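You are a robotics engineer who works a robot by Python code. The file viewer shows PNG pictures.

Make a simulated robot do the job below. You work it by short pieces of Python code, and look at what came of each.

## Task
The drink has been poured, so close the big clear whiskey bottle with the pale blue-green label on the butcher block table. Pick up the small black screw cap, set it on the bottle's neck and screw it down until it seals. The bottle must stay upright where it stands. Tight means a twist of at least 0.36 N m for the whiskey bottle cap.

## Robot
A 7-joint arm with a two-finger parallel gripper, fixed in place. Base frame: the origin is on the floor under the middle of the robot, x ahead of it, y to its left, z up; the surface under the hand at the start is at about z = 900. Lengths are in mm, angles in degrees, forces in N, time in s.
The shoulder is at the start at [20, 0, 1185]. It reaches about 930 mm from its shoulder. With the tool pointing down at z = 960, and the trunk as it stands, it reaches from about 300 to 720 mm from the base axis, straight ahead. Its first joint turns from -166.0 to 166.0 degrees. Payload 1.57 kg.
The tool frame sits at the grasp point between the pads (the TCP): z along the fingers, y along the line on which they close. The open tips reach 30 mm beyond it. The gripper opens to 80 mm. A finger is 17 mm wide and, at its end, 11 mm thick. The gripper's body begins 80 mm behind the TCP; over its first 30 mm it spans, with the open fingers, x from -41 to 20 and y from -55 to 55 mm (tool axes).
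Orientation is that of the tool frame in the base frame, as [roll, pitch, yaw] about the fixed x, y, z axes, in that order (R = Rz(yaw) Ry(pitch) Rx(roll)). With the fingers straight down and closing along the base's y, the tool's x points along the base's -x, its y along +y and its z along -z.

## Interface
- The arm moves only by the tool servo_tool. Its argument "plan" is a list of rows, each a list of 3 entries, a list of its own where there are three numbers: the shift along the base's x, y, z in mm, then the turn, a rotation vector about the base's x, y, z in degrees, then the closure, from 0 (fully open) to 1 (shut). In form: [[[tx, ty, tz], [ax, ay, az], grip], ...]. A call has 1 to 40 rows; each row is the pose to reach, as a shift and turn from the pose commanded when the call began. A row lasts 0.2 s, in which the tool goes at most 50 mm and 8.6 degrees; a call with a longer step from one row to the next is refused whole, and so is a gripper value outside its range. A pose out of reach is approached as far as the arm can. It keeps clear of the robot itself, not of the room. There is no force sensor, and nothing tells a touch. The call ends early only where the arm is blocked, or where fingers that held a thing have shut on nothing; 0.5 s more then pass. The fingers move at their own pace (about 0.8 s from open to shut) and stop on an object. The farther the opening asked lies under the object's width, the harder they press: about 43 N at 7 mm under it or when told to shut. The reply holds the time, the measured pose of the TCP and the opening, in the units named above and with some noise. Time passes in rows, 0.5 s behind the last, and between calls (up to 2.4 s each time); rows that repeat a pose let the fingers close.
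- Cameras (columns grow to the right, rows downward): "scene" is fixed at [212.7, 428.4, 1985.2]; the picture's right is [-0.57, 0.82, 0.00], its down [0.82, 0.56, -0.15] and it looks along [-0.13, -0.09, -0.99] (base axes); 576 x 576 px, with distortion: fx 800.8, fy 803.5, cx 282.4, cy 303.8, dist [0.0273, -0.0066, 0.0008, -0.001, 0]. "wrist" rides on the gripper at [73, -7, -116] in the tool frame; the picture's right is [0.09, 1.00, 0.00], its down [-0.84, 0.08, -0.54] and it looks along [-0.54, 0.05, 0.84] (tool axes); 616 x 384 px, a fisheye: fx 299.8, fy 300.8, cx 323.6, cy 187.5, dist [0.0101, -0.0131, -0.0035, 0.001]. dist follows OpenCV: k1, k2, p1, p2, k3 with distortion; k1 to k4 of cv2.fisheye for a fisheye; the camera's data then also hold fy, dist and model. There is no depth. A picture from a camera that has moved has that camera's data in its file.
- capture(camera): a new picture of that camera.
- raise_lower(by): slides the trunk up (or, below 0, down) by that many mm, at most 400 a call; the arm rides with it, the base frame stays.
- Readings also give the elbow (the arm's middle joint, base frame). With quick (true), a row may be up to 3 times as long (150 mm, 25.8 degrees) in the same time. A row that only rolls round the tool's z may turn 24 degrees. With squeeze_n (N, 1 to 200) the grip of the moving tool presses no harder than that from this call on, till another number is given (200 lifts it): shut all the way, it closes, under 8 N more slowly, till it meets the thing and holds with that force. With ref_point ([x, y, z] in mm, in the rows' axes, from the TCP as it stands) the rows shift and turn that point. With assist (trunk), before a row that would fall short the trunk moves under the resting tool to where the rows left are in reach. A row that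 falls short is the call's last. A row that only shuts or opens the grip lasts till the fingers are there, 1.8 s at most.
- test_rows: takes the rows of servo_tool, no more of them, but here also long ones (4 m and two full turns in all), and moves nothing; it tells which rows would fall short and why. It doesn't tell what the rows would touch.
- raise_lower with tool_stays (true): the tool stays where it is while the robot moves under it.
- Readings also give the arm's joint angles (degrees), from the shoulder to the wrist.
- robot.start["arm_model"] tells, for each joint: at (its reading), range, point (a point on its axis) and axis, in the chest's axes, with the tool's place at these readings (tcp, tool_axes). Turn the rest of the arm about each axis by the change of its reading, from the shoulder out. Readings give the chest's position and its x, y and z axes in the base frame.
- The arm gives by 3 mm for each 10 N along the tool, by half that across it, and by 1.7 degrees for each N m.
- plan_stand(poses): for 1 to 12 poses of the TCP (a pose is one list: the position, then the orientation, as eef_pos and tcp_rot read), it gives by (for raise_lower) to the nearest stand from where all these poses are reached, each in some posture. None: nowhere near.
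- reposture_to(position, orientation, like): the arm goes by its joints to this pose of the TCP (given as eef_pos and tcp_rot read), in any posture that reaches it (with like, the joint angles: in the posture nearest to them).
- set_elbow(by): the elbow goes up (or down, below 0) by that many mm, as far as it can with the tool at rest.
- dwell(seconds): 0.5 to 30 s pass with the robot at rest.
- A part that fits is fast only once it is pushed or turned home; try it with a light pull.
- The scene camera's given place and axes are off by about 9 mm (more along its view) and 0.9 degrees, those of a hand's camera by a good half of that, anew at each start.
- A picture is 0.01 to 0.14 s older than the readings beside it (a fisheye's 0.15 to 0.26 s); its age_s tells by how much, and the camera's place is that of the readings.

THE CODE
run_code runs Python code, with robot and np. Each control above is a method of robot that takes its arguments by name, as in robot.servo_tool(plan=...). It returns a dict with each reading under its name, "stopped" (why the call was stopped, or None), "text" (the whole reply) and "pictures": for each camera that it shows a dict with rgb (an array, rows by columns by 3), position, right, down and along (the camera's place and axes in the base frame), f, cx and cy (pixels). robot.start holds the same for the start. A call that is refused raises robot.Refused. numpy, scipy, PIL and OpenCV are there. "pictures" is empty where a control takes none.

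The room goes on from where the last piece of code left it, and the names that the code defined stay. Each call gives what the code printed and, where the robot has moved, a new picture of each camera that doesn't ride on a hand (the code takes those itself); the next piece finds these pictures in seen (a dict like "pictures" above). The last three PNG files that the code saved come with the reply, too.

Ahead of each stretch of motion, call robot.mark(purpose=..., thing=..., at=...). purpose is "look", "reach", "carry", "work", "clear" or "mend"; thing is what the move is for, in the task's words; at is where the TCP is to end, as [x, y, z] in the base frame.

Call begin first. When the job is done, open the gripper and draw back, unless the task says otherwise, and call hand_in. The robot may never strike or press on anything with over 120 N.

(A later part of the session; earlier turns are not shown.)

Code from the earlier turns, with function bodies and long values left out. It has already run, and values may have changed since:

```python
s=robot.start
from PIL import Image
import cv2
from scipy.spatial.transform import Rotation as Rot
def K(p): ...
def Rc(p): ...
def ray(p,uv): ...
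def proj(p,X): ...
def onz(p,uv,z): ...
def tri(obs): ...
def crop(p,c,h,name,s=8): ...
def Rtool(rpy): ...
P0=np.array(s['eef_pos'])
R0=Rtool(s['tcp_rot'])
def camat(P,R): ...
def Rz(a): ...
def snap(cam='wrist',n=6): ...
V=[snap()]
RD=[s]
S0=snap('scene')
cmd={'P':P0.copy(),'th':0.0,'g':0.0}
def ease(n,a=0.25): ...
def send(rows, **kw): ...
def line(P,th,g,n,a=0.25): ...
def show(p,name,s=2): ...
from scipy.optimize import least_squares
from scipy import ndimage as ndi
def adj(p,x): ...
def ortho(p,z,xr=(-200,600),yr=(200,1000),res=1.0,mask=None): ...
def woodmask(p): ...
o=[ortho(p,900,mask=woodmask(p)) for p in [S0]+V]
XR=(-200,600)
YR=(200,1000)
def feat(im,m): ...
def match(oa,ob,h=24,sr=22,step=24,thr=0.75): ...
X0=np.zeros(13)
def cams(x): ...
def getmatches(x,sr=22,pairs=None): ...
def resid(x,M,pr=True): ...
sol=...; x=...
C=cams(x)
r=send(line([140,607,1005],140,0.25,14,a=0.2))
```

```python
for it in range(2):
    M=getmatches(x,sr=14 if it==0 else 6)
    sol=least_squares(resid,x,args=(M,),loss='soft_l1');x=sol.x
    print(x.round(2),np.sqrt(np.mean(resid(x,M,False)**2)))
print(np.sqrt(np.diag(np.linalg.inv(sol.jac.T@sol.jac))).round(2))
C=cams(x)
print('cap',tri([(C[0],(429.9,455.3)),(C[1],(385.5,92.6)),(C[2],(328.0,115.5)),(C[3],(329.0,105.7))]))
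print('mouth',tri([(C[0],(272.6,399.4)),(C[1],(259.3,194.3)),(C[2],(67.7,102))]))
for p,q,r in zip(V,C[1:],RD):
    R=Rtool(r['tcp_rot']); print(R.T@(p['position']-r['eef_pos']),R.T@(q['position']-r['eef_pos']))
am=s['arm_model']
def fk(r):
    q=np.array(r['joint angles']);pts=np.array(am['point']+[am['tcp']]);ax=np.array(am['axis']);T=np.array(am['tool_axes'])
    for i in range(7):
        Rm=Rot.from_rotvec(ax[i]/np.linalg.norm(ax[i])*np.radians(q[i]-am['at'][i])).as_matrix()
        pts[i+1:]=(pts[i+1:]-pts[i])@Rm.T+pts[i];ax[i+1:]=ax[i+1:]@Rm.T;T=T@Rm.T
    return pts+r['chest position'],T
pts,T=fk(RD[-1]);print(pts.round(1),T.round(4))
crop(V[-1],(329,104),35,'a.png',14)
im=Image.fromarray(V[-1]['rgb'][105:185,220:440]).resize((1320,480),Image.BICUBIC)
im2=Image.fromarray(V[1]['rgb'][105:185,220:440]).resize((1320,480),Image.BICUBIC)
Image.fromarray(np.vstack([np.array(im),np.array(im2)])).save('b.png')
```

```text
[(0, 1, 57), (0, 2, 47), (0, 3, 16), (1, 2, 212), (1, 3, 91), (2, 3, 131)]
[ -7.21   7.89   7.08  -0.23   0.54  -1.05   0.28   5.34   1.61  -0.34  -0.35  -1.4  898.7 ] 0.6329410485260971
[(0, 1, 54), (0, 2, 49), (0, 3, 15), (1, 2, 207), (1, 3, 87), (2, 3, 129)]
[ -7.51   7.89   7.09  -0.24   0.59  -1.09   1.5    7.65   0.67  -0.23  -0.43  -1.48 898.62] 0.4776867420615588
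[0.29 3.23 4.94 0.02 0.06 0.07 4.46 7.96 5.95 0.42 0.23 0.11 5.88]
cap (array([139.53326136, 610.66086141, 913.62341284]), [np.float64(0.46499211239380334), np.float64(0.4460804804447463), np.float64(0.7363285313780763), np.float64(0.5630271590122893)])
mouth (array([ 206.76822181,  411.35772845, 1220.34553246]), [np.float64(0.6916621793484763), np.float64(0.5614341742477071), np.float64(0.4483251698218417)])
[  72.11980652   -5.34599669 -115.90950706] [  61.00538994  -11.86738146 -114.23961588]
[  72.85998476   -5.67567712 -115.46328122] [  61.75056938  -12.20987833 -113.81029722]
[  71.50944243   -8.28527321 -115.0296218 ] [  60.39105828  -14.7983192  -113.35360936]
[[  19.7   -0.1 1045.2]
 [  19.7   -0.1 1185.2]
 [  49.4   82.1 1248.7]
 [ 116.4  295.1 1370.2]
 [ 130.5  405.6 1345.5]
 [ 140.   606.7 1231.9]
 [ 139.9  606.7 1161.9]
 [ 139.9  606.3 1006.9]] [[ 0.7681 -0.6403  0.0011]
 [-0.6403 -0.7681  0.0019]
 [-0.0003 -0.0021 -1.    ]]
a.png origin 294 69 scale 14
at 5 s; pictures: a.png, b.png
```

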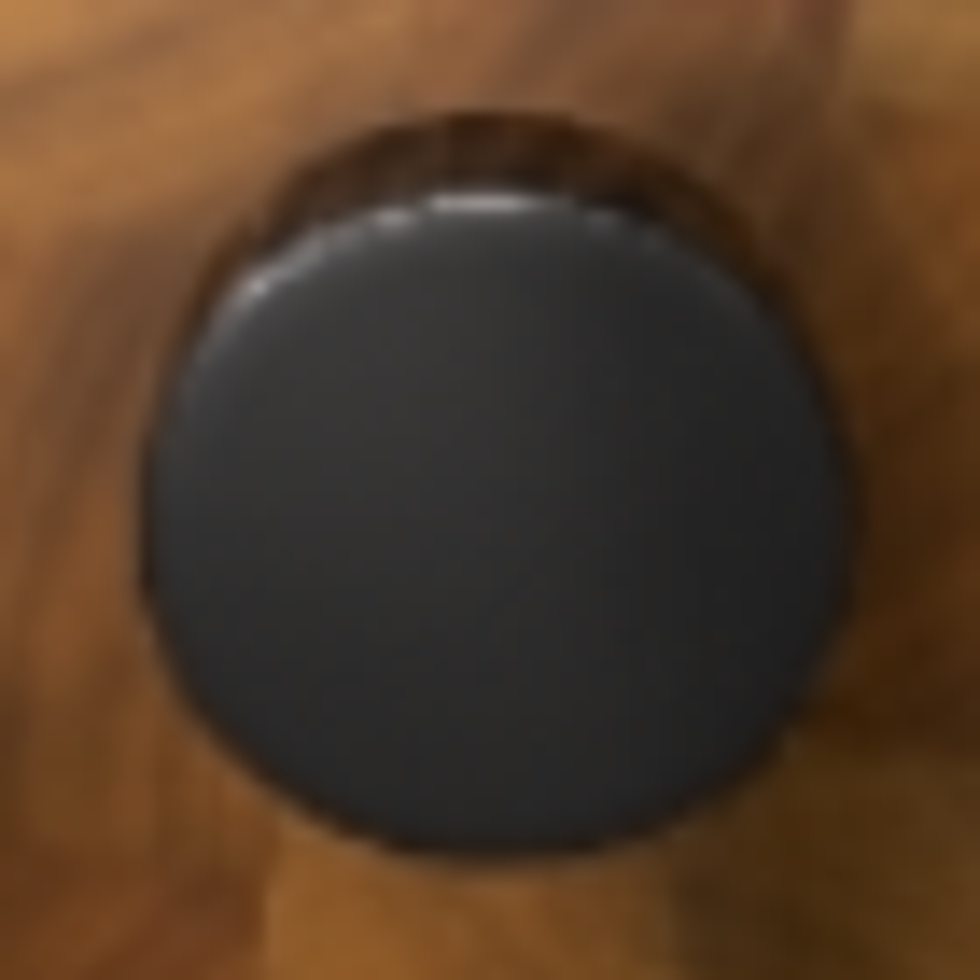

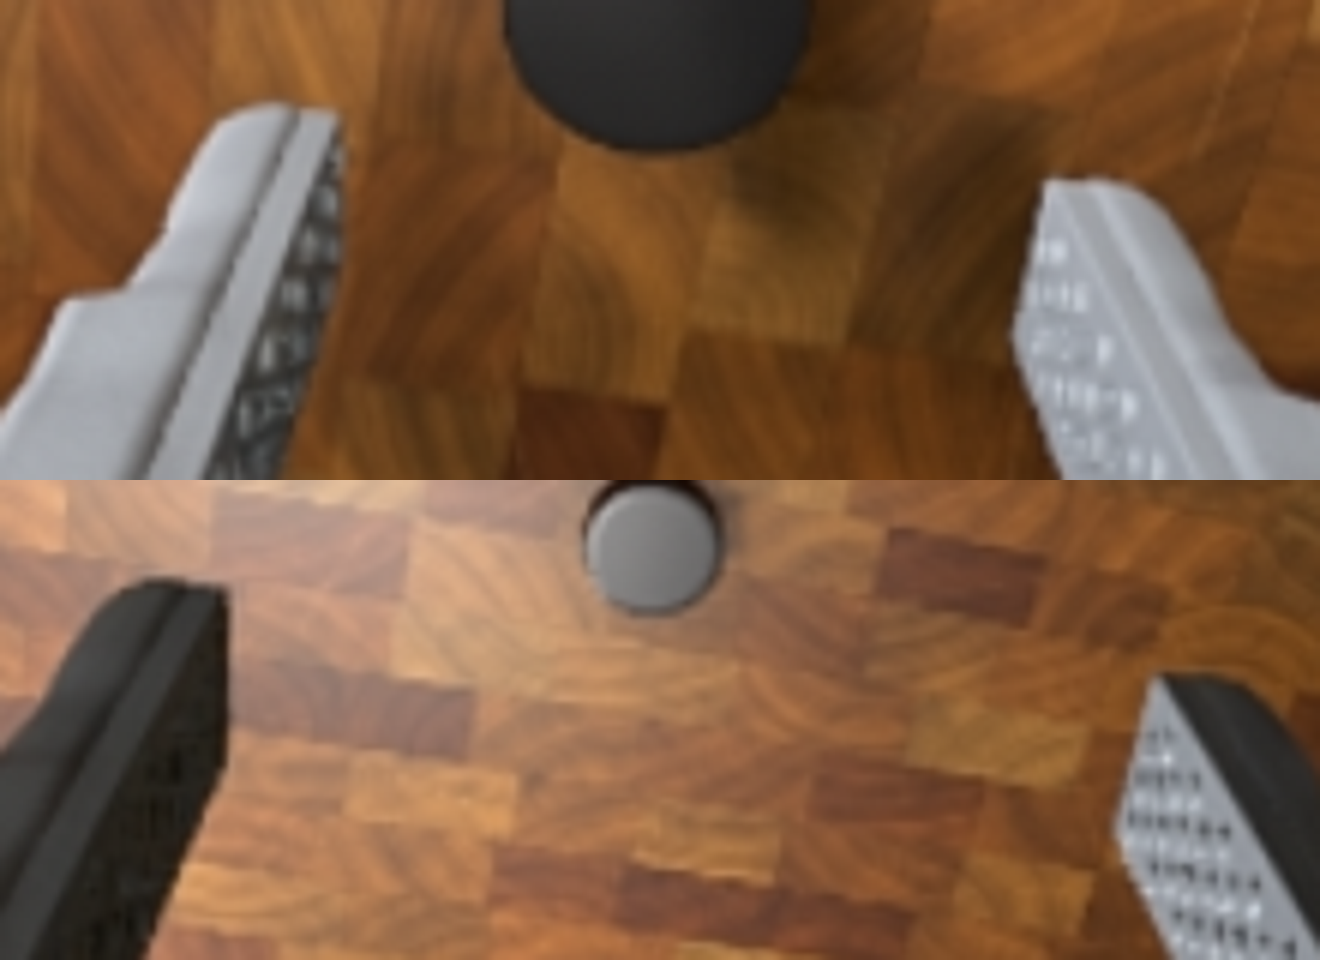

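```python
def orth(M):
    u,_,vt=np.linalg.svd(M); return u@vt
# nominal camera axes in the tool frame
camR=orth(sum(fk(r)[1]@Rc(p)+Rtool(r['tcp_rot']).T@Rc(p) for p,r in zip(V,RD)))
print(camR.T.round(4))
def toolpose(p,r):
    R=orth(Rc(p))@camR.T
    return R,np.array(r['eef_pos']),fk(r)[0][-1],p['position']-R@[73,-7,-116]
for p,r in zip(V,RD):
    R,a,b,c=toolpose(p,r);print(Rot.from_matrix(R).as_euler('xyz',degrees=True).round(2),a,b.round(1),c.round(1))
def mk(P,R,x):
    p=dict(V[0]);p['position']=P+R@x[:3];M=R@camR@Rot.from_rotvec(np.radians(x[3:6])).as_matrix()
    p['right'],p['down'],p['along']=M.T;return p
MODE='read'
def tp(i,x):
    R,a,b,c=TP[i]; P=(a+b)/2 if MODE=='read' else c
    e=x[15+6*i:21+6*i]
    return P+e[:3],Rot.from_rotvec(np.radians(e[3:])).as_matrix()@R
def cams(x):
    out=[adj(S0,x[6:12])]
    for i,p in enumerate(V):
        q=mk(*tp(i,x),x);q['rgb']=p['rgb'];q['rgbf']=p['rgbf'];out.append(q)
    return out
TIPS=[(60,1,-1,(276.17,123.67)),(60,1,1,(393.83,134.5)),(60,-1,1,(388.17,160.0)),(80.1,1,-1,(257.5,122.33)),(80.1,1,1,(412.0,137.0)),(80.1,-1,1,(405.2,163.7))]
def resid(x,M,pr=True):
    C=cams(x);r=[]
    for a,b,ua,ub in M:
        r.append(((onz(C[a],ua,x[12])-onz(C[b],ub,x[12]))[:,:2]).ravel()/1.0)
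    if pr:
        r+= [(x[:3]-[73,-7,-116])/7,x[3:6]/0.6,x[6:9]/9,x[9:12]/0.9,[(x[12]-900)/10,(x[13]-7.5)/1,x[14]/0.6]]
        e=x[15:].reshape(-1,6);r+=[e[:,:3].ravel()/0.7,e[:,3:].ravel()/0.1]
        c=mk(np.zeros(3),np.eye(3),x)
        for w_,sx,sy,uv in TIPS: r.append((proj(c,[sx*x[13],sy*(w_/2+x[14]),30])-uv)/0.7)
    return np.concatenate(r)
TP=[toolpose(p,r) for p,r in zip(V,RD)]
xs={}
for MODE in ('cam','read'):
    x=np.r_[62,-13,-114,np.zeros(9),900,7.5,0,np.zeros(6*len(V))]
    sol=least_squares(resid,x,args=(M,));sol=least_squares(resid,sol.x,args=(M,),loss='soft_l1',f_scale=1.5);x=sol.x;xs[MODE]=x
    print(MODE,sol.cost,x[:15].round(2),np.sqrt(np.mean(resid(x,M,False)**2)));print(x[15:].reshape(-1,6).round(2));print(resid(x,M)[-12:].round(1))
    print(np.sqrt(np.diag(np.linalg.inv(sol.jac.T@sol.jac)))[:15].round(2))
    C=cams(x)
    capX=tri([(C[0],(429.9,455.3)),(C[1],(385.5,92.6)),(C[2],(328.4,116)),(C[3],(329.2,106.2))]);print('cap',capX)
    P,R=tp(2,x);print('cap rel',capX[0]-P,'table rel',x[12]-P[2])
    print('mouth',tri([(C[0],(272.6,399.4)),(C[1],(259.3,194.3)),(C[2],(67.7,102))]))
```

```text
[[ 0.0911  0.9958  0.0008]
 [-0.8366  0.077  -0.5423]
 [-0.5401  0.0488  0.8402]]
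[ 179.96   -0.05 -179.79] [  58.6  478.3 1401.6] [  58.3  477.8 1401.9] [  59.4  479.8 1401.4]
[-179.94   -0.   -129.77] [  87.9  531.  1245.8] [  87.8  531.9 1245.2] [  87.1  532.1 1245.4]
[179.84  -0.07 -39.75] [ 140.   605.8 1007.4] [ 139.9  606.3 1006.9] [ 139.8  607.7 1006.3]
cam 44.30910327461925 [  64.23  -11.07 -111.69   -0.41   -0.08   -0.24    0.3     6.35    5.57   -0.17   -0.23   -0.46  898.25    7.79    0.25] 0.26602691962148145
[[-0.84 -0.29  0.1   0.06 -0.02  0.06]
 [ 1.39  0.42 -0.2  -0.01  0.09  0.  ]
 [-0.21 -0.13  0.15  0.18 -0.03 -0.06]]
[ 0.7 -0.1 -0.1  0.2 -0.1  1.2 -0.4  0.  -0.2 -0.2  0.4 -1.5]
[0.7  0.4  1.35 0.08 0.16 0.22 4.8  6.99 3.15 0.38 0.26 0.26 1.53 0.26 0.35]
cap (array([140.40870295, 609.20921249, 914.39828124]), [np.float64(0.2390810320443898), np.float64(0.3782488355575718), np.float64(0.2283891076403115), np.float64(0.10498498239150357)])
cap rel [  0.82289956   1.68253299 -92.08078768] table rel -108.2309860263731
mouth (array([ 204.25733683,  409.23838289, 1217.56610338]), [np.float64(0.3497993476124732), np.float64(0.5873891271002425), np.float64(0.3590533841564736)])
read 42.08678247945094 [  64.32  -10.95 -111.67   -0.43   -0.13   -0.19   -0.25    5.69    5.42   -0.16   -0.24   -0.38  899.01    7.81    0.25] 0.26518661882201594
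[[-0.24  0.14 -0.01  0.08 -0.04  0.06]
 [ 0.58 -0.21  0.09 -0.02  0.08 -0.  ]
 [-0.31  0.05 -0.04  0.16 -0.06 -0.07]]
[ 0.6 -0.  -0.1  0.1 -0.2  1.3 -0.4  0.2 -0.2 -0.3  0.4 -1.5]
[0.68 0.39 1.3  0.08 0.16 0.21 4.79 6.91 3.11 0.37 0.26 0.26 1.45 0.26 0.34]
cap (array([140.52689561, 607.76954519, 915.11014032]), [np.float64(0.2530011956678099), np.float64(0.37854982157934064), np.float64(0.2203047695079654), np.float64(0.0907175977963633)])
cap rel [  0.88021667   1.65068716 -92.02147486] table rel -108.12446471654596
mouth (array([ 204.00907922,  407.848438  , 1217.96560957]), [np.float64(0.17764804069544646), np.float64(0.45163992923939), np.float64(0.31999250494277)])
at 5 s; pictures: none, as the robot has not moved
```

```python
r=send(line([140.8,608.5,930.5],140,0.25,5,a=0.3))
V.append(snap());RD.append(r);TP.append(toolpose(V[-1],r))
show(V[-1],'w3.png'); print(TP[-1]); print(fk(r)[0].round(1))
crop(V[-1],(335,135),75,'a.png',7)
```

```text
time: 6.9
eef_pos: [141.3, 607.3, 931.4]
tcp_rot: [179.8, 0.0, -39.9]
grip_width: 60.0
joint angles: [-70.6, 60.9, 15.2, 67.5, -16.5, 53.7, -52.0]
elbow: [123.1, 314.8, 1330.3]
joints allow a turn about the tool's z of: [260.0, -140.0]
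trunk travel left (down, up): [-365.0, 115.0]
chest position: [-0.3, -0.1, 1185.2]
chest axes: [[1.0, 0.0, 0.0], [0.0, 1.0, 0.0], [0.0, 0.0, 1.0]]
(array([[ 0.76758525, -0.64094539, -0.00137298],
       [-0.64094681, -0.7675826 , -0.00203543],
       [ 0.00025072,  0.00244238, -0.99999699]]), array([141.3, 607.3, 931.4]), array([140.38765539, 607.30632578, 931.25417276]), array([140.22039252, 608.97992884, 931.39914355]))
[[  19.7   -0.1 1045.2]
 [  19.7   -0.1 1185.2]
 [  51.    88.9 1237.7]
 [ 121.   314.7 1331.4]
 [ 134.3  421.4 1293.3]
 [ 140.5  607.5 1156.3]
 [ 140.4  607.5 1086.3]
 [ 140.4  607.3  931.3]]
a.png origin 260 60 scale 7
at 7 s; pictures: scene, w3.png, a.png
```

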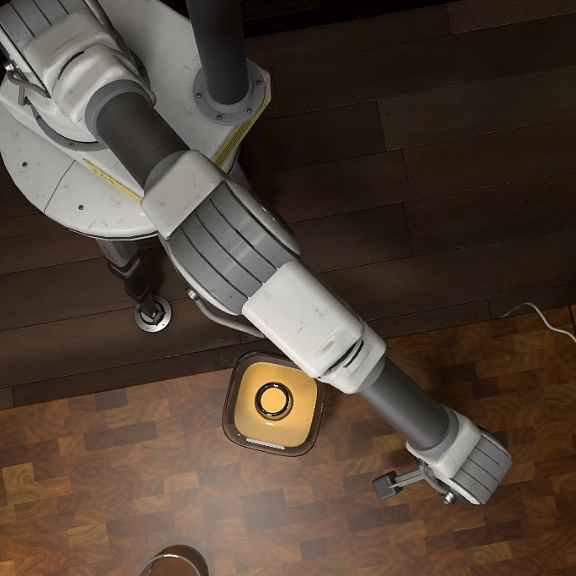

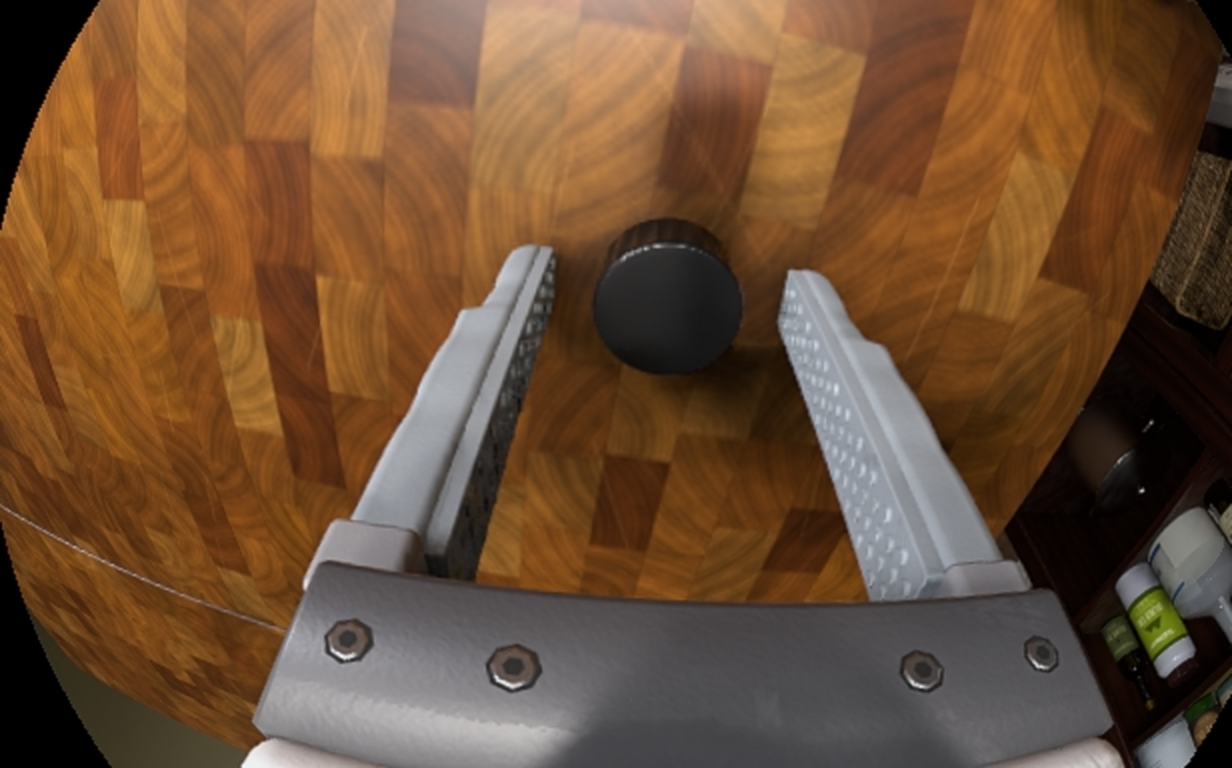

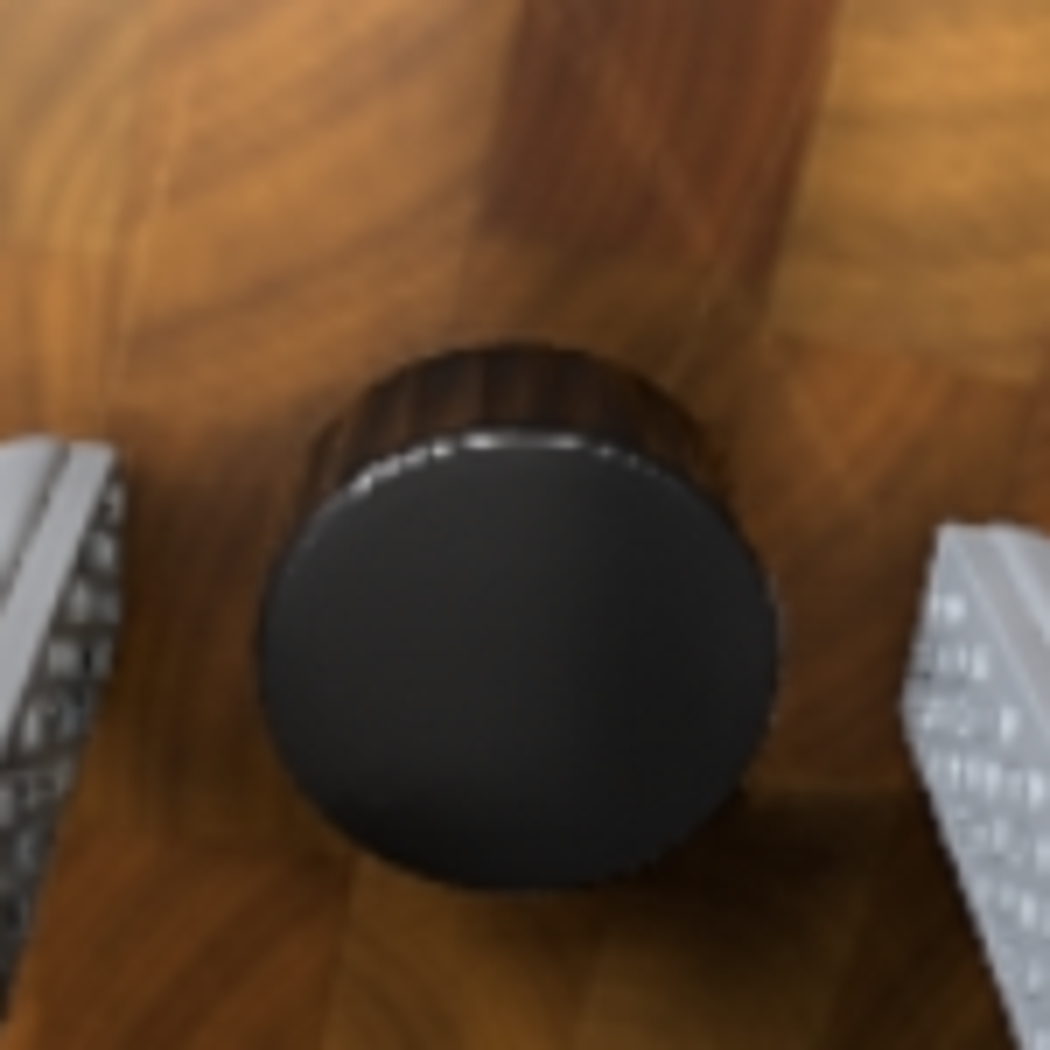

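```python
x=np.r_[xs['read'],np.zeros(6)]
M=getmatches(x,sr=6)
sol=least_squares(resid,x,args=(M,),loss='soft_l1',f_scale=1.5);x=sol.x
print(sol.cost,x[:15].round(2),np.sqrt(np.mean(resid(x,M,False)**2)));print(x[15:].reshape(-1,6).round(2))
C=cams(x)
def circ(c,r,n=72):
    a=np.linspace(0,2*np.pi,n,endpoint=False);return np.array(c)+np.c_[r*np.cos(a),r*np.sin(a),0*a]
def overlay(p,rgb,curves,c,h,name,s=8,gamma=1.0):
    x0=int(c[0]-h);y0=int(c[1]-h)
    rgb=(255*(rgb/255.)**gamma).astype(np.uint8)
    im=np.array(Image.fromarray(rgb).crop((x0,y0,x0+2*h,y0+2*h)).resize((2*h*s,2*h*s),Image.BICUBIC))
    for W,col in curves:
        for u in np.atleast_2d(proj(p,W)):
            cv2.circle(im,(int(round((u[0]-x0+.5)*s-.5)),int(round((u[1]-y0+.5)*s-.5))),1,col,-1)
    if name: Image.fromarray(im).save(name)
    return im
P,R=tp(3,x)
e=np.array([[258,660],[782,650],[520,892],[335,820],[700,825]])/7+[260,60]-.5
W=onz(C[4],e,914.5)
f=least_squares(lambda q:np.hypot(W[:,0]-q[0],W[:,1]-q[1])-q[2],[140,608,18]);print(f.x,f.fun)
print('tool',P,'cap in tool',R.T@(np.r_[f.x[:2],915]-P))
overlay(C[4],C[4]['rgb'],[(circ([*f.x[:2],914.5],f.x[2]),(0,255,0)),(circ([*f.x[:2],x[12]],f.x[2]),(0,255,255))],(335,145),55,'a.png',9,0.6)
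```

```text
[(0, 1, 54), (0, 2, 50), (0, 3, 15), (0, 4, 10), (1, 2, 207), (1, 3, 86), (1, 4, 44), (2, 3, 126), (2, 4, 66), (3, 4, 61)]
51.85437881075811 [  64.63  -10.91 -112.25   -0.44   -0.16   -0.22    0.94    4.97    2.69   -0.18   -0.34   -0.37  898.22    7.85    0.38] 0.26613010366500384
[[-0.35  0.01  0.1   0.12 -0.05  0.05]
 [ 0.55 -0.13 -0.09 -0.01  0.11 -0.02]
 [-0.28  0.25 -0.76  0.1  -0.07 -0.07]
 [ 0.09 -0.16  0.8   0.06 -0.02  0.03]]
[140.2358457  608.18732276  18.22141216] [ 0.09601737 -0.03140582  0.1384784  -0.18659333 -0.01649662]
tool [140.93628127 607.14676771 932.12788578] cap in tool [-1.20126513 -0.37365291 17.12761459]
at 7 s; pictures: a.png
```

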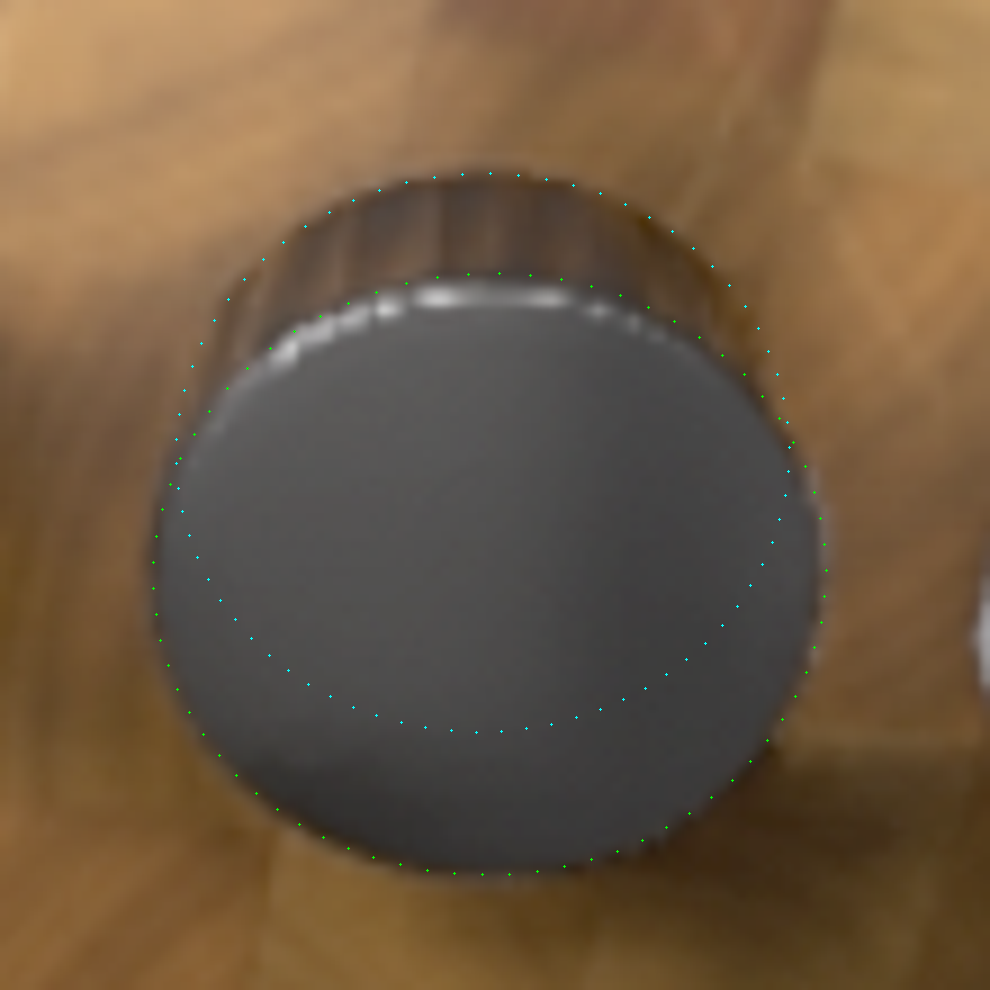

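```python
Pg=cmd['P']+[-0.7,0.9,-0.8]
r=send([(Pg,140,1.0),(Pg,140,1.0),(Pg,140,1.0)])
Vg=snap();rg=r
print(toolpose(Vg,r))
ct=mk(np.zeros(3),np.eye(3),x)
overlay(ct,Vg['rgb'],[(circ([0,0,17],18.2),(0,255,0)),(circ([0,0,33.2],18.2),(0,255,255))],(335,145),60,'a.png',8,0.6);
```

```text
time: 8.0
eef_pos: [140.5, 608.3, 930.9]
tcp_rot: [179.8, 0.0, -39.9]
grip_width: 35.5
joint angles: [-70.7, 61.2, 15.2, 66.9, -16.5, 54.0, -52.0]
elbow: [121.2, 314.1, 1327.8]
joints allow a turn about the tool's z of: [260.0, -140.0]
trunk travel left (down, up): [-365.0, 115.0]
chest position: [-0.3, -0.1, 1185.2]
chest axes: [[1.0, 0.0, 0.0], [0.0, 1.0, 0.0], [0.0, 0.0, 1.0]]
(array([[ 0.76763393, -0.64088842, -0.00044132],
       [-0.64088707, -0.76763047, -0.00268841],
       [ 0.0013842 ,  0.00234655, -0.99999629]]), array([140.5, 608.3, 930.9]), array([140.38626339, 609.02198417, 931.00486022]), array([139.12531153, 609.19948757, 930.6158097 ]))
at 8 s; pictures: scene, a.png
```

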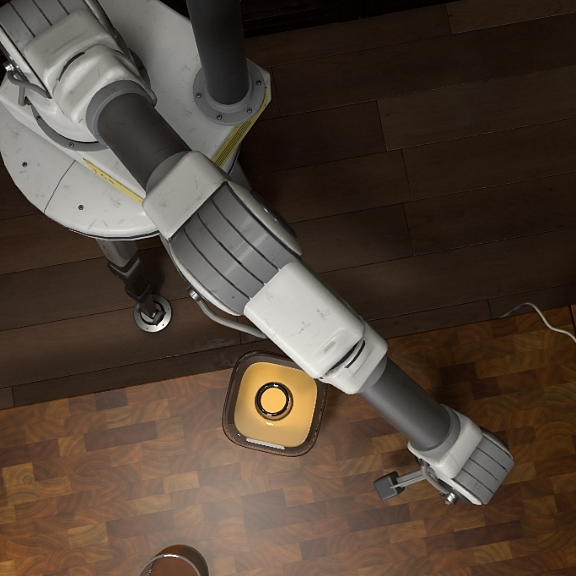

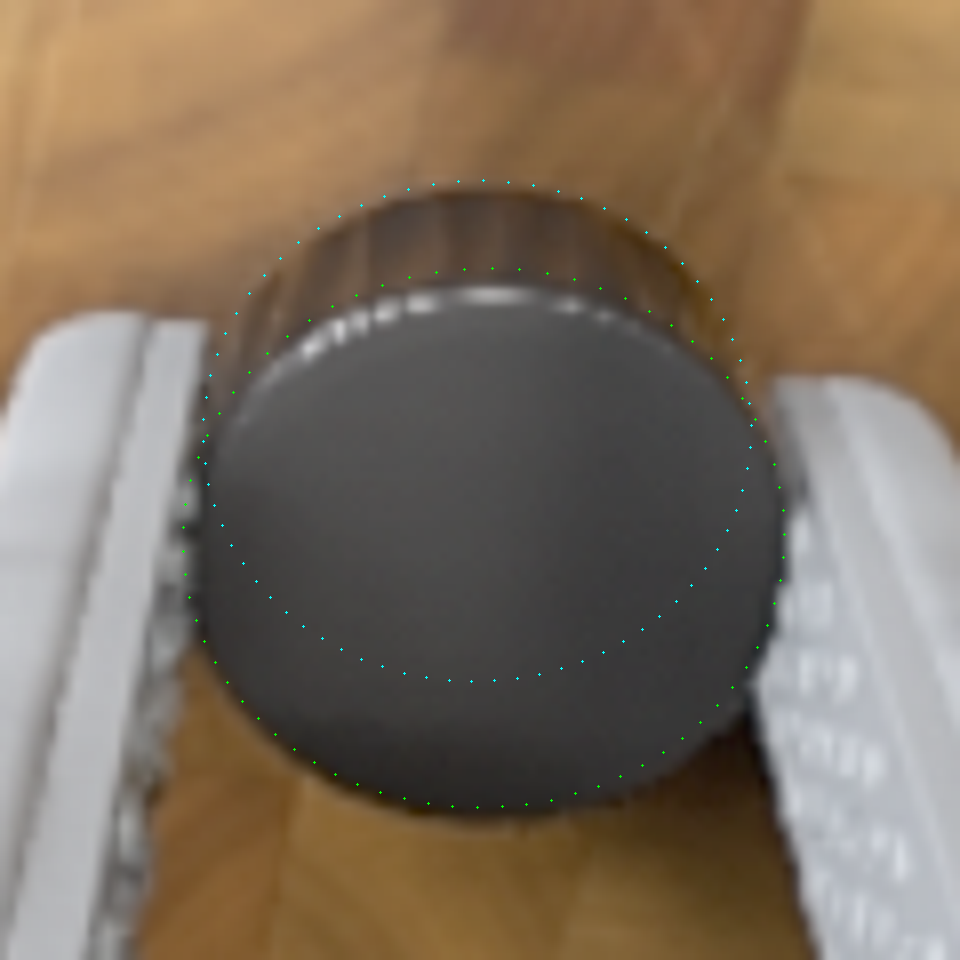

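```python
def bez(ctrl,n,a=0.2):
    ctrl=np.array(ctrl,float);t=np.linspace(0,1,400)[:,None]
    B=(1-t)**3*ctrl[0]+3*t*(1-t)**2*ctrl[1]+3*t*t*(1-t)*ctrl[2]+t**3*ctrl[3]
    L=np.r_[0,np.cumsum(np.linalg.norm(np.diff(B,axis=0),axis=1))];f=ease(n,a)
    return np.stack([np.interp(f*L[-1],L,B[:,k]) for k in range(3)],1),f
B,f=bez([cmd['P'],cmd['P']+[0,0,280],[155,562,1335],[204,408,1300]],16)
rows=[(b,140+88*g,1.0) for b,g in zip(B,f)]
for b in B: print(b.round(),np.hypot(*(b[:2]-[204,408])).round())
t=robot.test_rows(plan=[[list(P-cmd['P']),[0,0,th-cmd['th']],g] for P,th,g in rows]);print(t['text'])
if 'every row is in reach' in t['text']:
    robot.mark(purpose='carry',thing='small black screw cap',at=[204,408,1242])
    r=send(rows)
    V.append(snap());RD.append(r);TP.append(toolpose(V[-1],r));print(TP[-1])
    show(V[-1],'w4.png')
    overlay(ct,V[-1]['rgb'],[(circ([-.5,.3,16.3],18.2),(0,255,0)),(circ([-.5,.3,32.5],18.2),(0,255,255))],(332,130),65,'a.png',8,0.8);
```

```text
[140. 609. 936.] 211.0
[140. 609. 954.] 211.0
[140. 609. 985.] 211.0
[ 141.  607. 1024.] 209.0
[ 142.  605. 1064.] 206.0
[ 143.  601. 1103.] 202.0
[ 145.  595. 1142.] 196.0
[ 147.  586. 1180.] 187.0
[ 151.  574. 1217.] 174.0
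[ 157.  556. 1252.] 155.0
[ 165.  530. 1281.] 128.0
[ 176.  497. 1299.] 94.0
[ 187.  460. 1306.] 55.0
[ 197.  431. 1304.] 24.0
[ 202.  414. 1301.] 6.0
[ 204.  408. 1300.] 0.0
every row is in reach
time: 11.7
eef_pos: [202.3, 409.5, 1299.6]
tcp_rot: [179.6, 0.0, 48.1]
grip_width: 35.5
joint angles: [-35.4, 14.2, 38.3, 84.8, -9.2, 84.2, -154.4]
elbow: [102.3, 82.7, 1526.3]
joints allow a turn about the tool's z of: [330.0, -20.0]
trunk travel left (down, up): [-365.0, 115.0]
chest position: [-0.3, -0.1, 1184.9]
chest axes: [[1.0, 0.0, 0.0], [0.0, 1.0, 0.0], [0.0, 0.0, 1.0]]
(array([[ 0.66703115,  0.74499294,  0.00741423],
       [ 0.74502926, -0.66700996, -0.00539603],
       [ 0.00092536,  0.00912314, -0.99995796]]), array([ 202.3,  409.5, 1299.6]), array([ 202.57382597,  409.04666995, 1300.59842889]), array([ 203.48172754,  409.61785499, 1298.80118785]))
at 12 s; pictures: scene, w4.png, a.png
```

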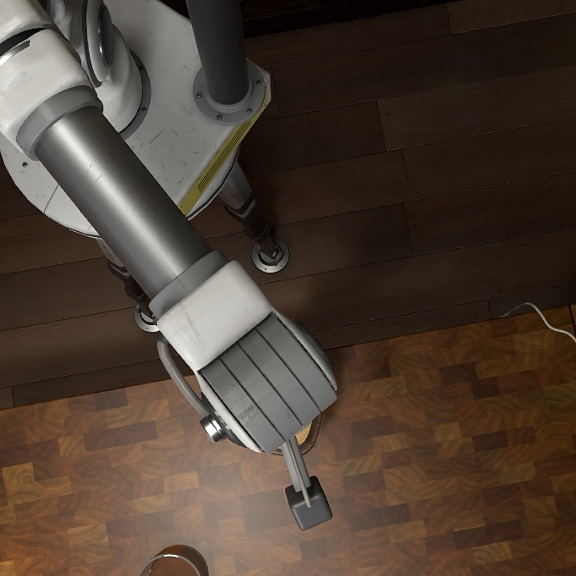

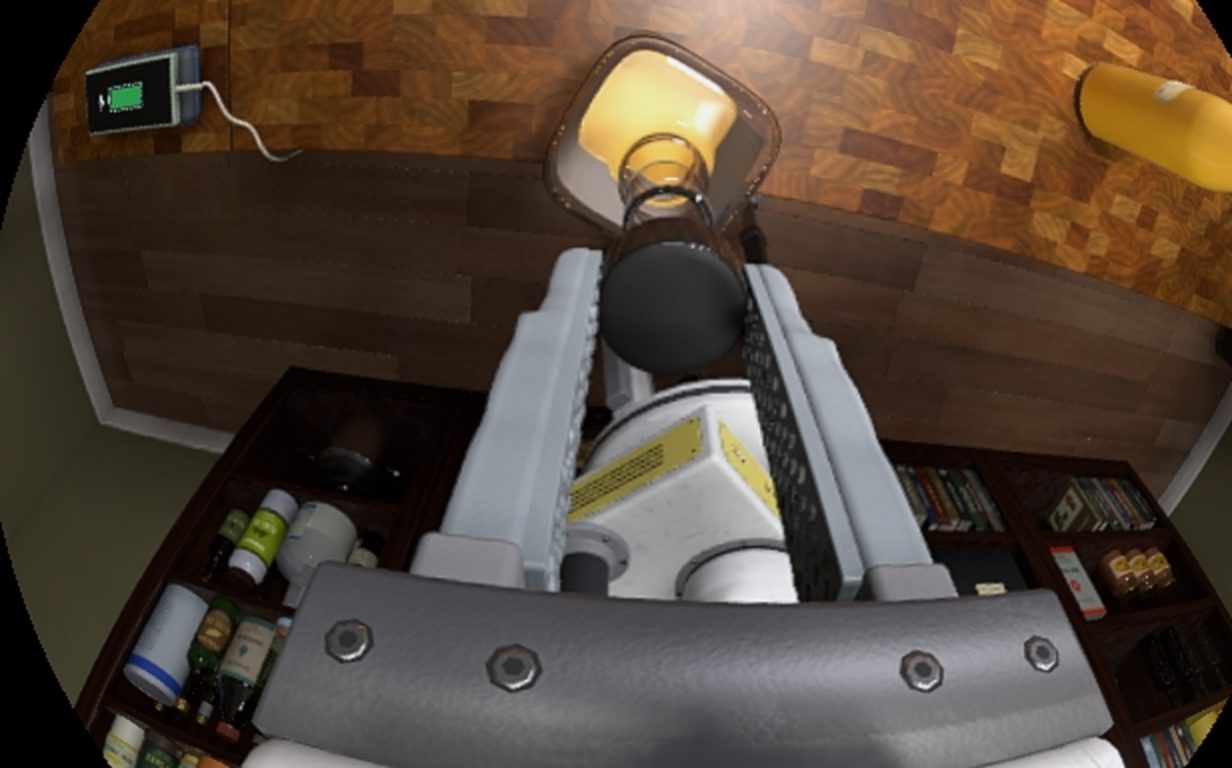

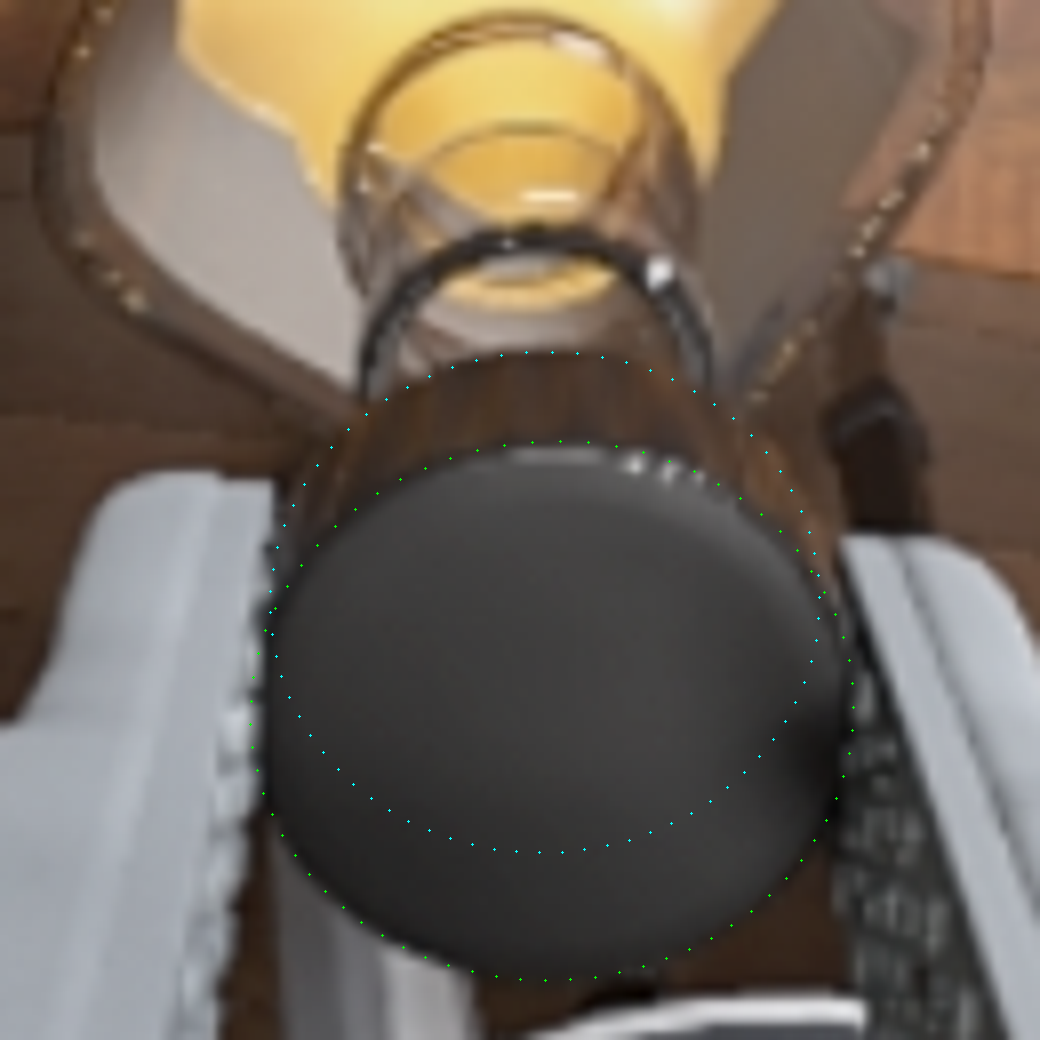

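```python
old=V[-1];V[-1]=snap();print(old['position'],V[-1]['position'],old['along'],V[-1]['along'])
TP[-1]=toolpose(V[-1],RD[-1])
x=np.r_[x,np.zeros(6)]
M=getmatches(x,sr=8)
sol=least_squares(resid,x,args=(M,),loss='soft_l1',f_scale=1.5);x=sol.x
print(sol.cost,x[:15].round(2),np.sqrt(np.mean(resid(x,M,False)**2)));print(x[15:].reshape(-1,6).round(2))
C=cams(x);ct=mk(np.zeros(3),np.eye(3),x)
# outer edge of the rim, hand-picked
e5=np.array([[358,375],[368,325],[400,275],[450,238],[520,223],[590,230],[650,255],[695,305],[713,360]])/8+[267,65]-.5
e2=np.array([[250,352],[330,385],[395,475],[428,600],[422,720],[330,811],[240,780],[165,690],[126,560],[140,430]])/10+[40,45]-.5
e1=np.array([[295,795],[320,742],[372,729],[430,746],[470,808],[445,860],[390,877],[325,852]])/7+[205,80]-.5
e0=np.array([[281,348],[365,263],[449,348],[365,432]])/5+[200,330]-.5
E=[(0,e0),(1,e1),(2,e2),(5,e5)]
def rr(q):
    return np.concatenate([np.hypot(*(onz(C[i],e,q[2])[:,:2]-q[:2]).T)-q[3] for i,e in E])
f=least_squares(rr,[204,408,1217,15]);print(f.x,f.fun.round(1));mouth=f.x[:3];rm=f.x[3]
P,R=tp(4,x);print('tool',P,'mouth-tool',mouth-P,'in tool',R.T@(mouth-P),R[:,2])
ims=[overlay(C[i],C[i]['rgb'],[(circ(mouth,rm,48),(0,255,0))],proj(C[i],mouth),32,None,8,0.8) for i,e in E]
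Image.fromarray(np.vstack([np.hstack(ims[:2]),np.hstack(ims[2:])])).save('a.png')
```

```text
[ 246.1  469.3 1414.8] [ 246.1  469.3 1414.8] [-0.3177 -0.4395 -0.8402] [-0.3177 -0.4395 -0.8402]
[(0, 1, 55), (0, 2, 48), (0, 3, 14), (0, 4, 11), (0, 5, 51), (1, 2, 209), (1, 3, 88), (1, 4, 52), (1, 5, 22), (2, 3, 124), (2, 4, 74), (2, 5, 32), (3, 4, 78), (3, 5, 10), (4, 5, 6)]
75.87767501966486 [  64.93  -10.7  -112.72   -0.45   -0.24   -0.2     2.36    3.88    1.97   -0.21   -0.42   -0.29  898.92    7.89    0.5 ] 0.2983577049798063
[[-0.61  0.13  0.13  0.14 -0.09  0.03]
 [ 0.57  0.03  0.01 -0.02  0.12 -0.03]
 [-0.43  0.18 -0.62  0.02 -0.08 -0.09]
 [ 0.1  -0.29  0.95  0.03  0.07  0.04]
 [ 0.33 -0.08 -0.3   0.11  0.07  0.03]]
[ 203.00239461  407.40878456 1220.52221643   15.46208238] [ 0.6  0.4  0.2  0.2 -0.2  0.2 -0.2  0.1  0.3  0.2  0.3  0.1 -0.4 -0.1  0.1  0.1  0.5  0.4 -0.1 -0.2 -0.1  0.  -0.5 -0.2 -0.1 -0.1 -0.5 -0.5 -0.1 -0.1 -0.3]
tool [ 202.7702517   409.19232915 1299.79862249] mouth-tool [  0.23214291  -1.78354459 -79.27640606] in tool [-1.29969042  0.81616001 79.28195361] [ 0.00618234 -0.00341425 -0.99997506]
at 12 s; pictures: a.png
```

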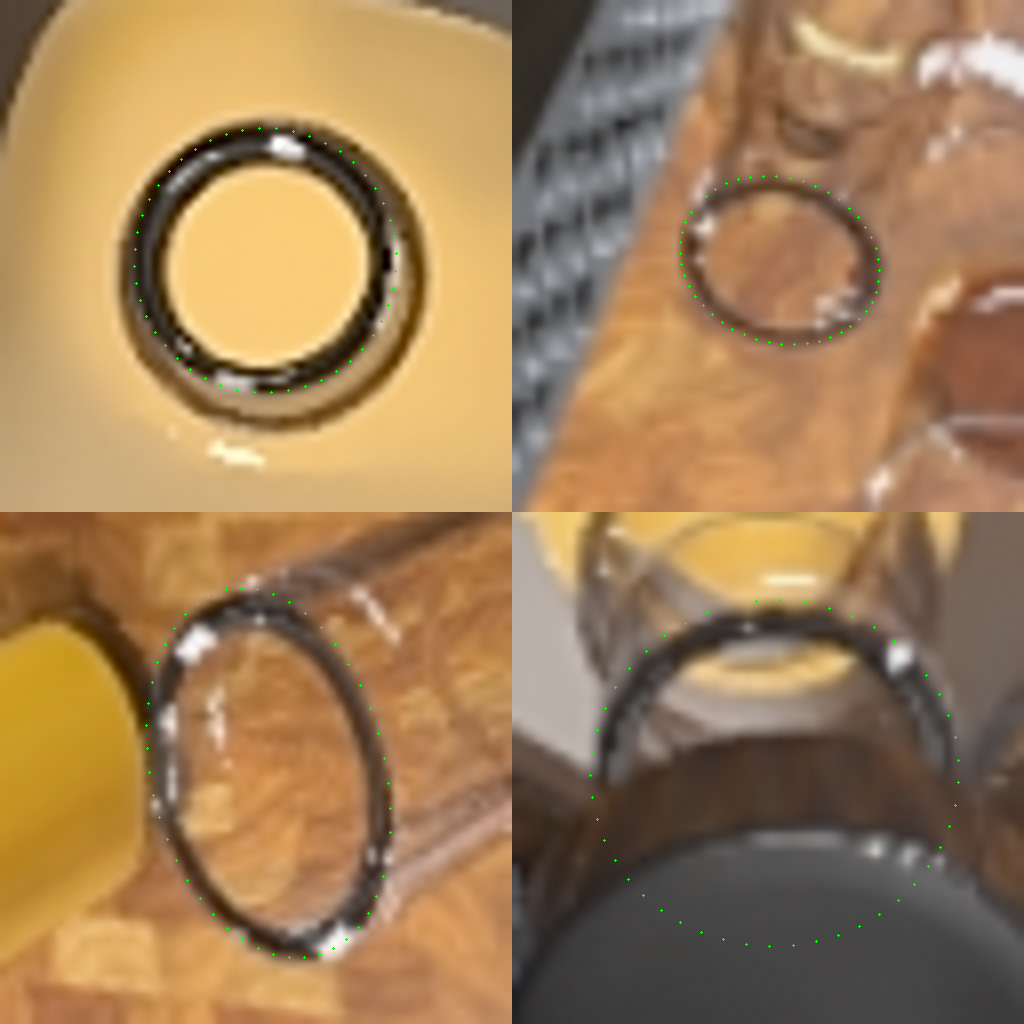

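```python
r=send(line([203.4,407.6,1257],238,1.0,4,a=0.3))
V5=snap();r5=r;T5=toolpose(V5,r);print(T5)
def where(p,r):
    R,a,b,c=toolpose(p,r); return (a+b)/2,R
P,R=where(V5,r);print(P,'cap bottom centre',P+R@[-.3,.6,32.3])
c5=mk(P,R,x)
im1=overlay(c5,V5['rgb'],[(circ(mouth,rm),(0,255,0)),(circ(mouth-[0,0,85],21),(255,0,0))],(332,115),60,None,8,0.8)
im0=overlay(C[5],V[4]['rgb'],[(circ(mouth,rm),(0,255,0)),(circ(mouth-[0,0,85],21),(255,0,0))],(332,115),60,None,8,0.8)
Image.fromarray(np.hstack([im0,im1])).save('a.png')
```

```text
time: 12.9
eef_pos: [201.7, 409.1, 1256.2]
tcp_rot: [179.9, 0.1, 58.0]
grip_width: 35.5
joint angles: [-33.6, 15.0, 39.6, 91.4, -9.9, 77.2, -163.5]
elbow: [105.6, 84.2, 1526.2]
joints allow a turn about the tool's z of: [340.0, -10.0]
trunk travel left (down, up): [-365.0, 115.0]
chest position: [-0.3, -0.0, 1184.9]
chest axes: [[1.0, 0.0, 0.0], [0.0, 1.0, -0.0001], [0.0, 0.0001, 1.0]]
(array([[ 0.5272383 ,  0.84971617,  0.00148717],
       [ 0.84971705, -0.52723549, -0.00191579],
       [-0.00084378,  0.00227375, -0.99999706]]), array([ 201.7,  409.1, 1256.2]), array([ 203.57111343,  408.39700278, 1257.82999819]), array([ 204.03212977,  409.45777551, 1257.37785369]))
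[ 202.63555671  408.74850139 1257.01499909] cap bottom centre [ 203.03525064  408.11536506 1224.71671148]
at 13 s; pictures: scene, a.png
```

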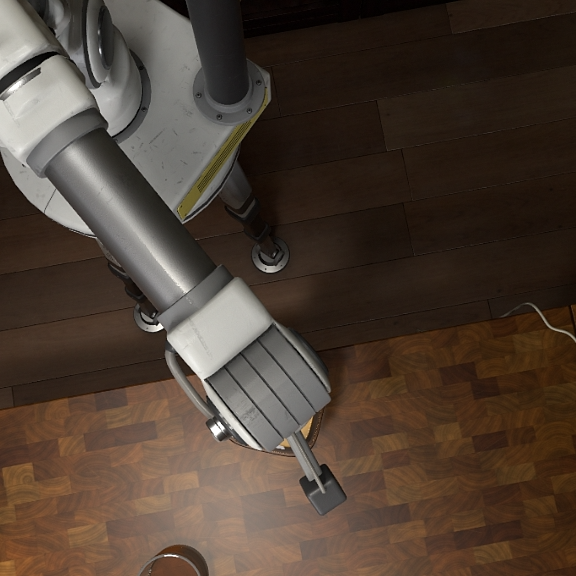

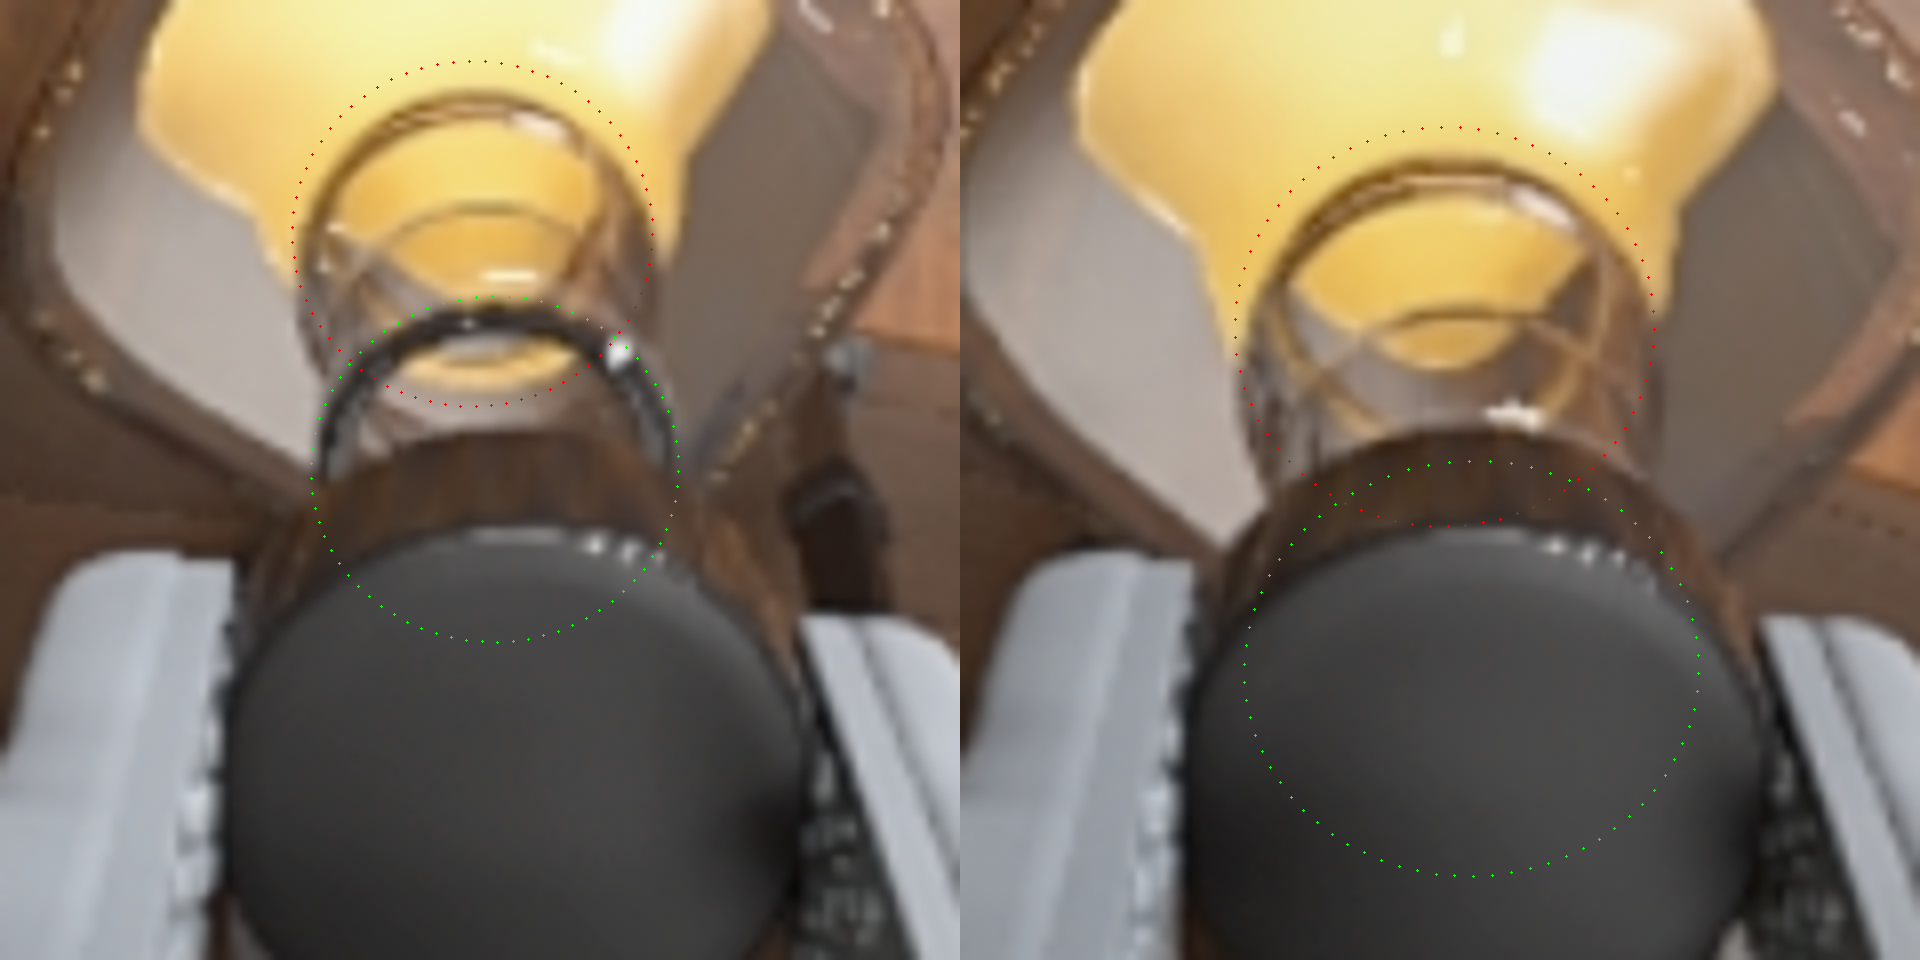

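```python
r=send(line([203.2,407.1,1240],238,1.0,5,a=0.3))
def vispose(p,r):
    R,a,b,c=toolpose(p,r);P=(a+b)/2
    def cam(e):
        q=mk(P+e[:3],Rot.from_rotvec(np.radians(e[3:])).as_matrix()@R,x);q['rgb']=p['rgb'];q['rgbf']=p['rgbf'];return q
    q=cam(np.zeros(6));im,m=ortho(q,x[12],mask=woodmask(q));o=(feat(im,m),m)
    mm=np.vstack([match(ro,o,sr=6,step=16,h=20) for ro in REF]);uv=proj(q,np.c_[mm[:,2:],np.full(len(mm),x[12])])
    f=least_squares(lambda e:np.r_[(onz(cam(e),uv,x[12])[:,:2]-mm[:,:2]).ravel()/0.7,e[:3]/1,e[3:]/0.1],np.zeros(6),loss='soft_l1')
    print('read',a,'fk',b.round(1),'cam',c.round(1),'vis',(P+f.x[:3]).round(1),f.x[3:].round(2),len(mm),'zaxis',R[:,2].round(4))
    return cam(f.x)
REF=[]
for p in [C[0],C[1],C[2],C[5]]:
    im,m=ortho(p,x[12],mask=woodmask(p));REF.append((feat(im,m),m))
c5=vispose(V5,r5)
V6=snap();r6=r;c6=vispose(V6,r);S6=snap('scene')
im0=overlay(c5,V5['rgb'],[(circ(mouth,rm),(0,255,0)),(circ(mouth-[0,0,70],20),(255,0,0))],(332,130),60,None,8,0.8)
im1=overlay(c6,V6['rgb'],[(circ(mouth,rm),(0,255,0)),(circ(mouth-[0,0,70],20),(255,0,0))],(332,130),60,None,8,0.8)
Image.fromarray(np.hstack([im0,im1])).save('a.png');show(V6,'w6.png')
```

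```text
time: 14.1
eef_pos: [203.8, 406.0, 1241.2]
tcp_rot: [180.0, 0.1, 58.0]
grip_width: 35.5
joint angles: [-33.3, 15.1, 39.5, 94.2, -9.9, 74.3, -163.4]
elbow: [109.8, 83.8, 1523.4]
joints allow a turn about the tool's z of: [350.0, -10.0]
trunk travel left (down, up): [-365.0, 115.0]
chest position: [-0.3, -0.0, 1184.8]
chest axes: [[1.0, 0.0, 0.0], [0.0, 1.0, -0.0001], [0.0, 0.0001, 1.0]]
read [ 201.7  409.1 1256.2] fk [ 203.6  408.4 1257.8] cam [ 204.   409.5 1257.4] vis [ 202.3  408.4 1259.6] [ 0.01 -0.08 -0.35] 380 zaxis [ 0.0015 -0.0019 -1.    ]
read [ 203.8  406.  1241.2] fk [ 202.8  406.3 1240.7] cam [ 202.   407.3 1240.3] vis [ 203.6  406.5 1243.1] [-0.04 -0.13 -0.01] 369 zaxis [ 0.0017  0.0001 -1.    ]
at 14 s; pictures: scene, a.png, w6.png
```

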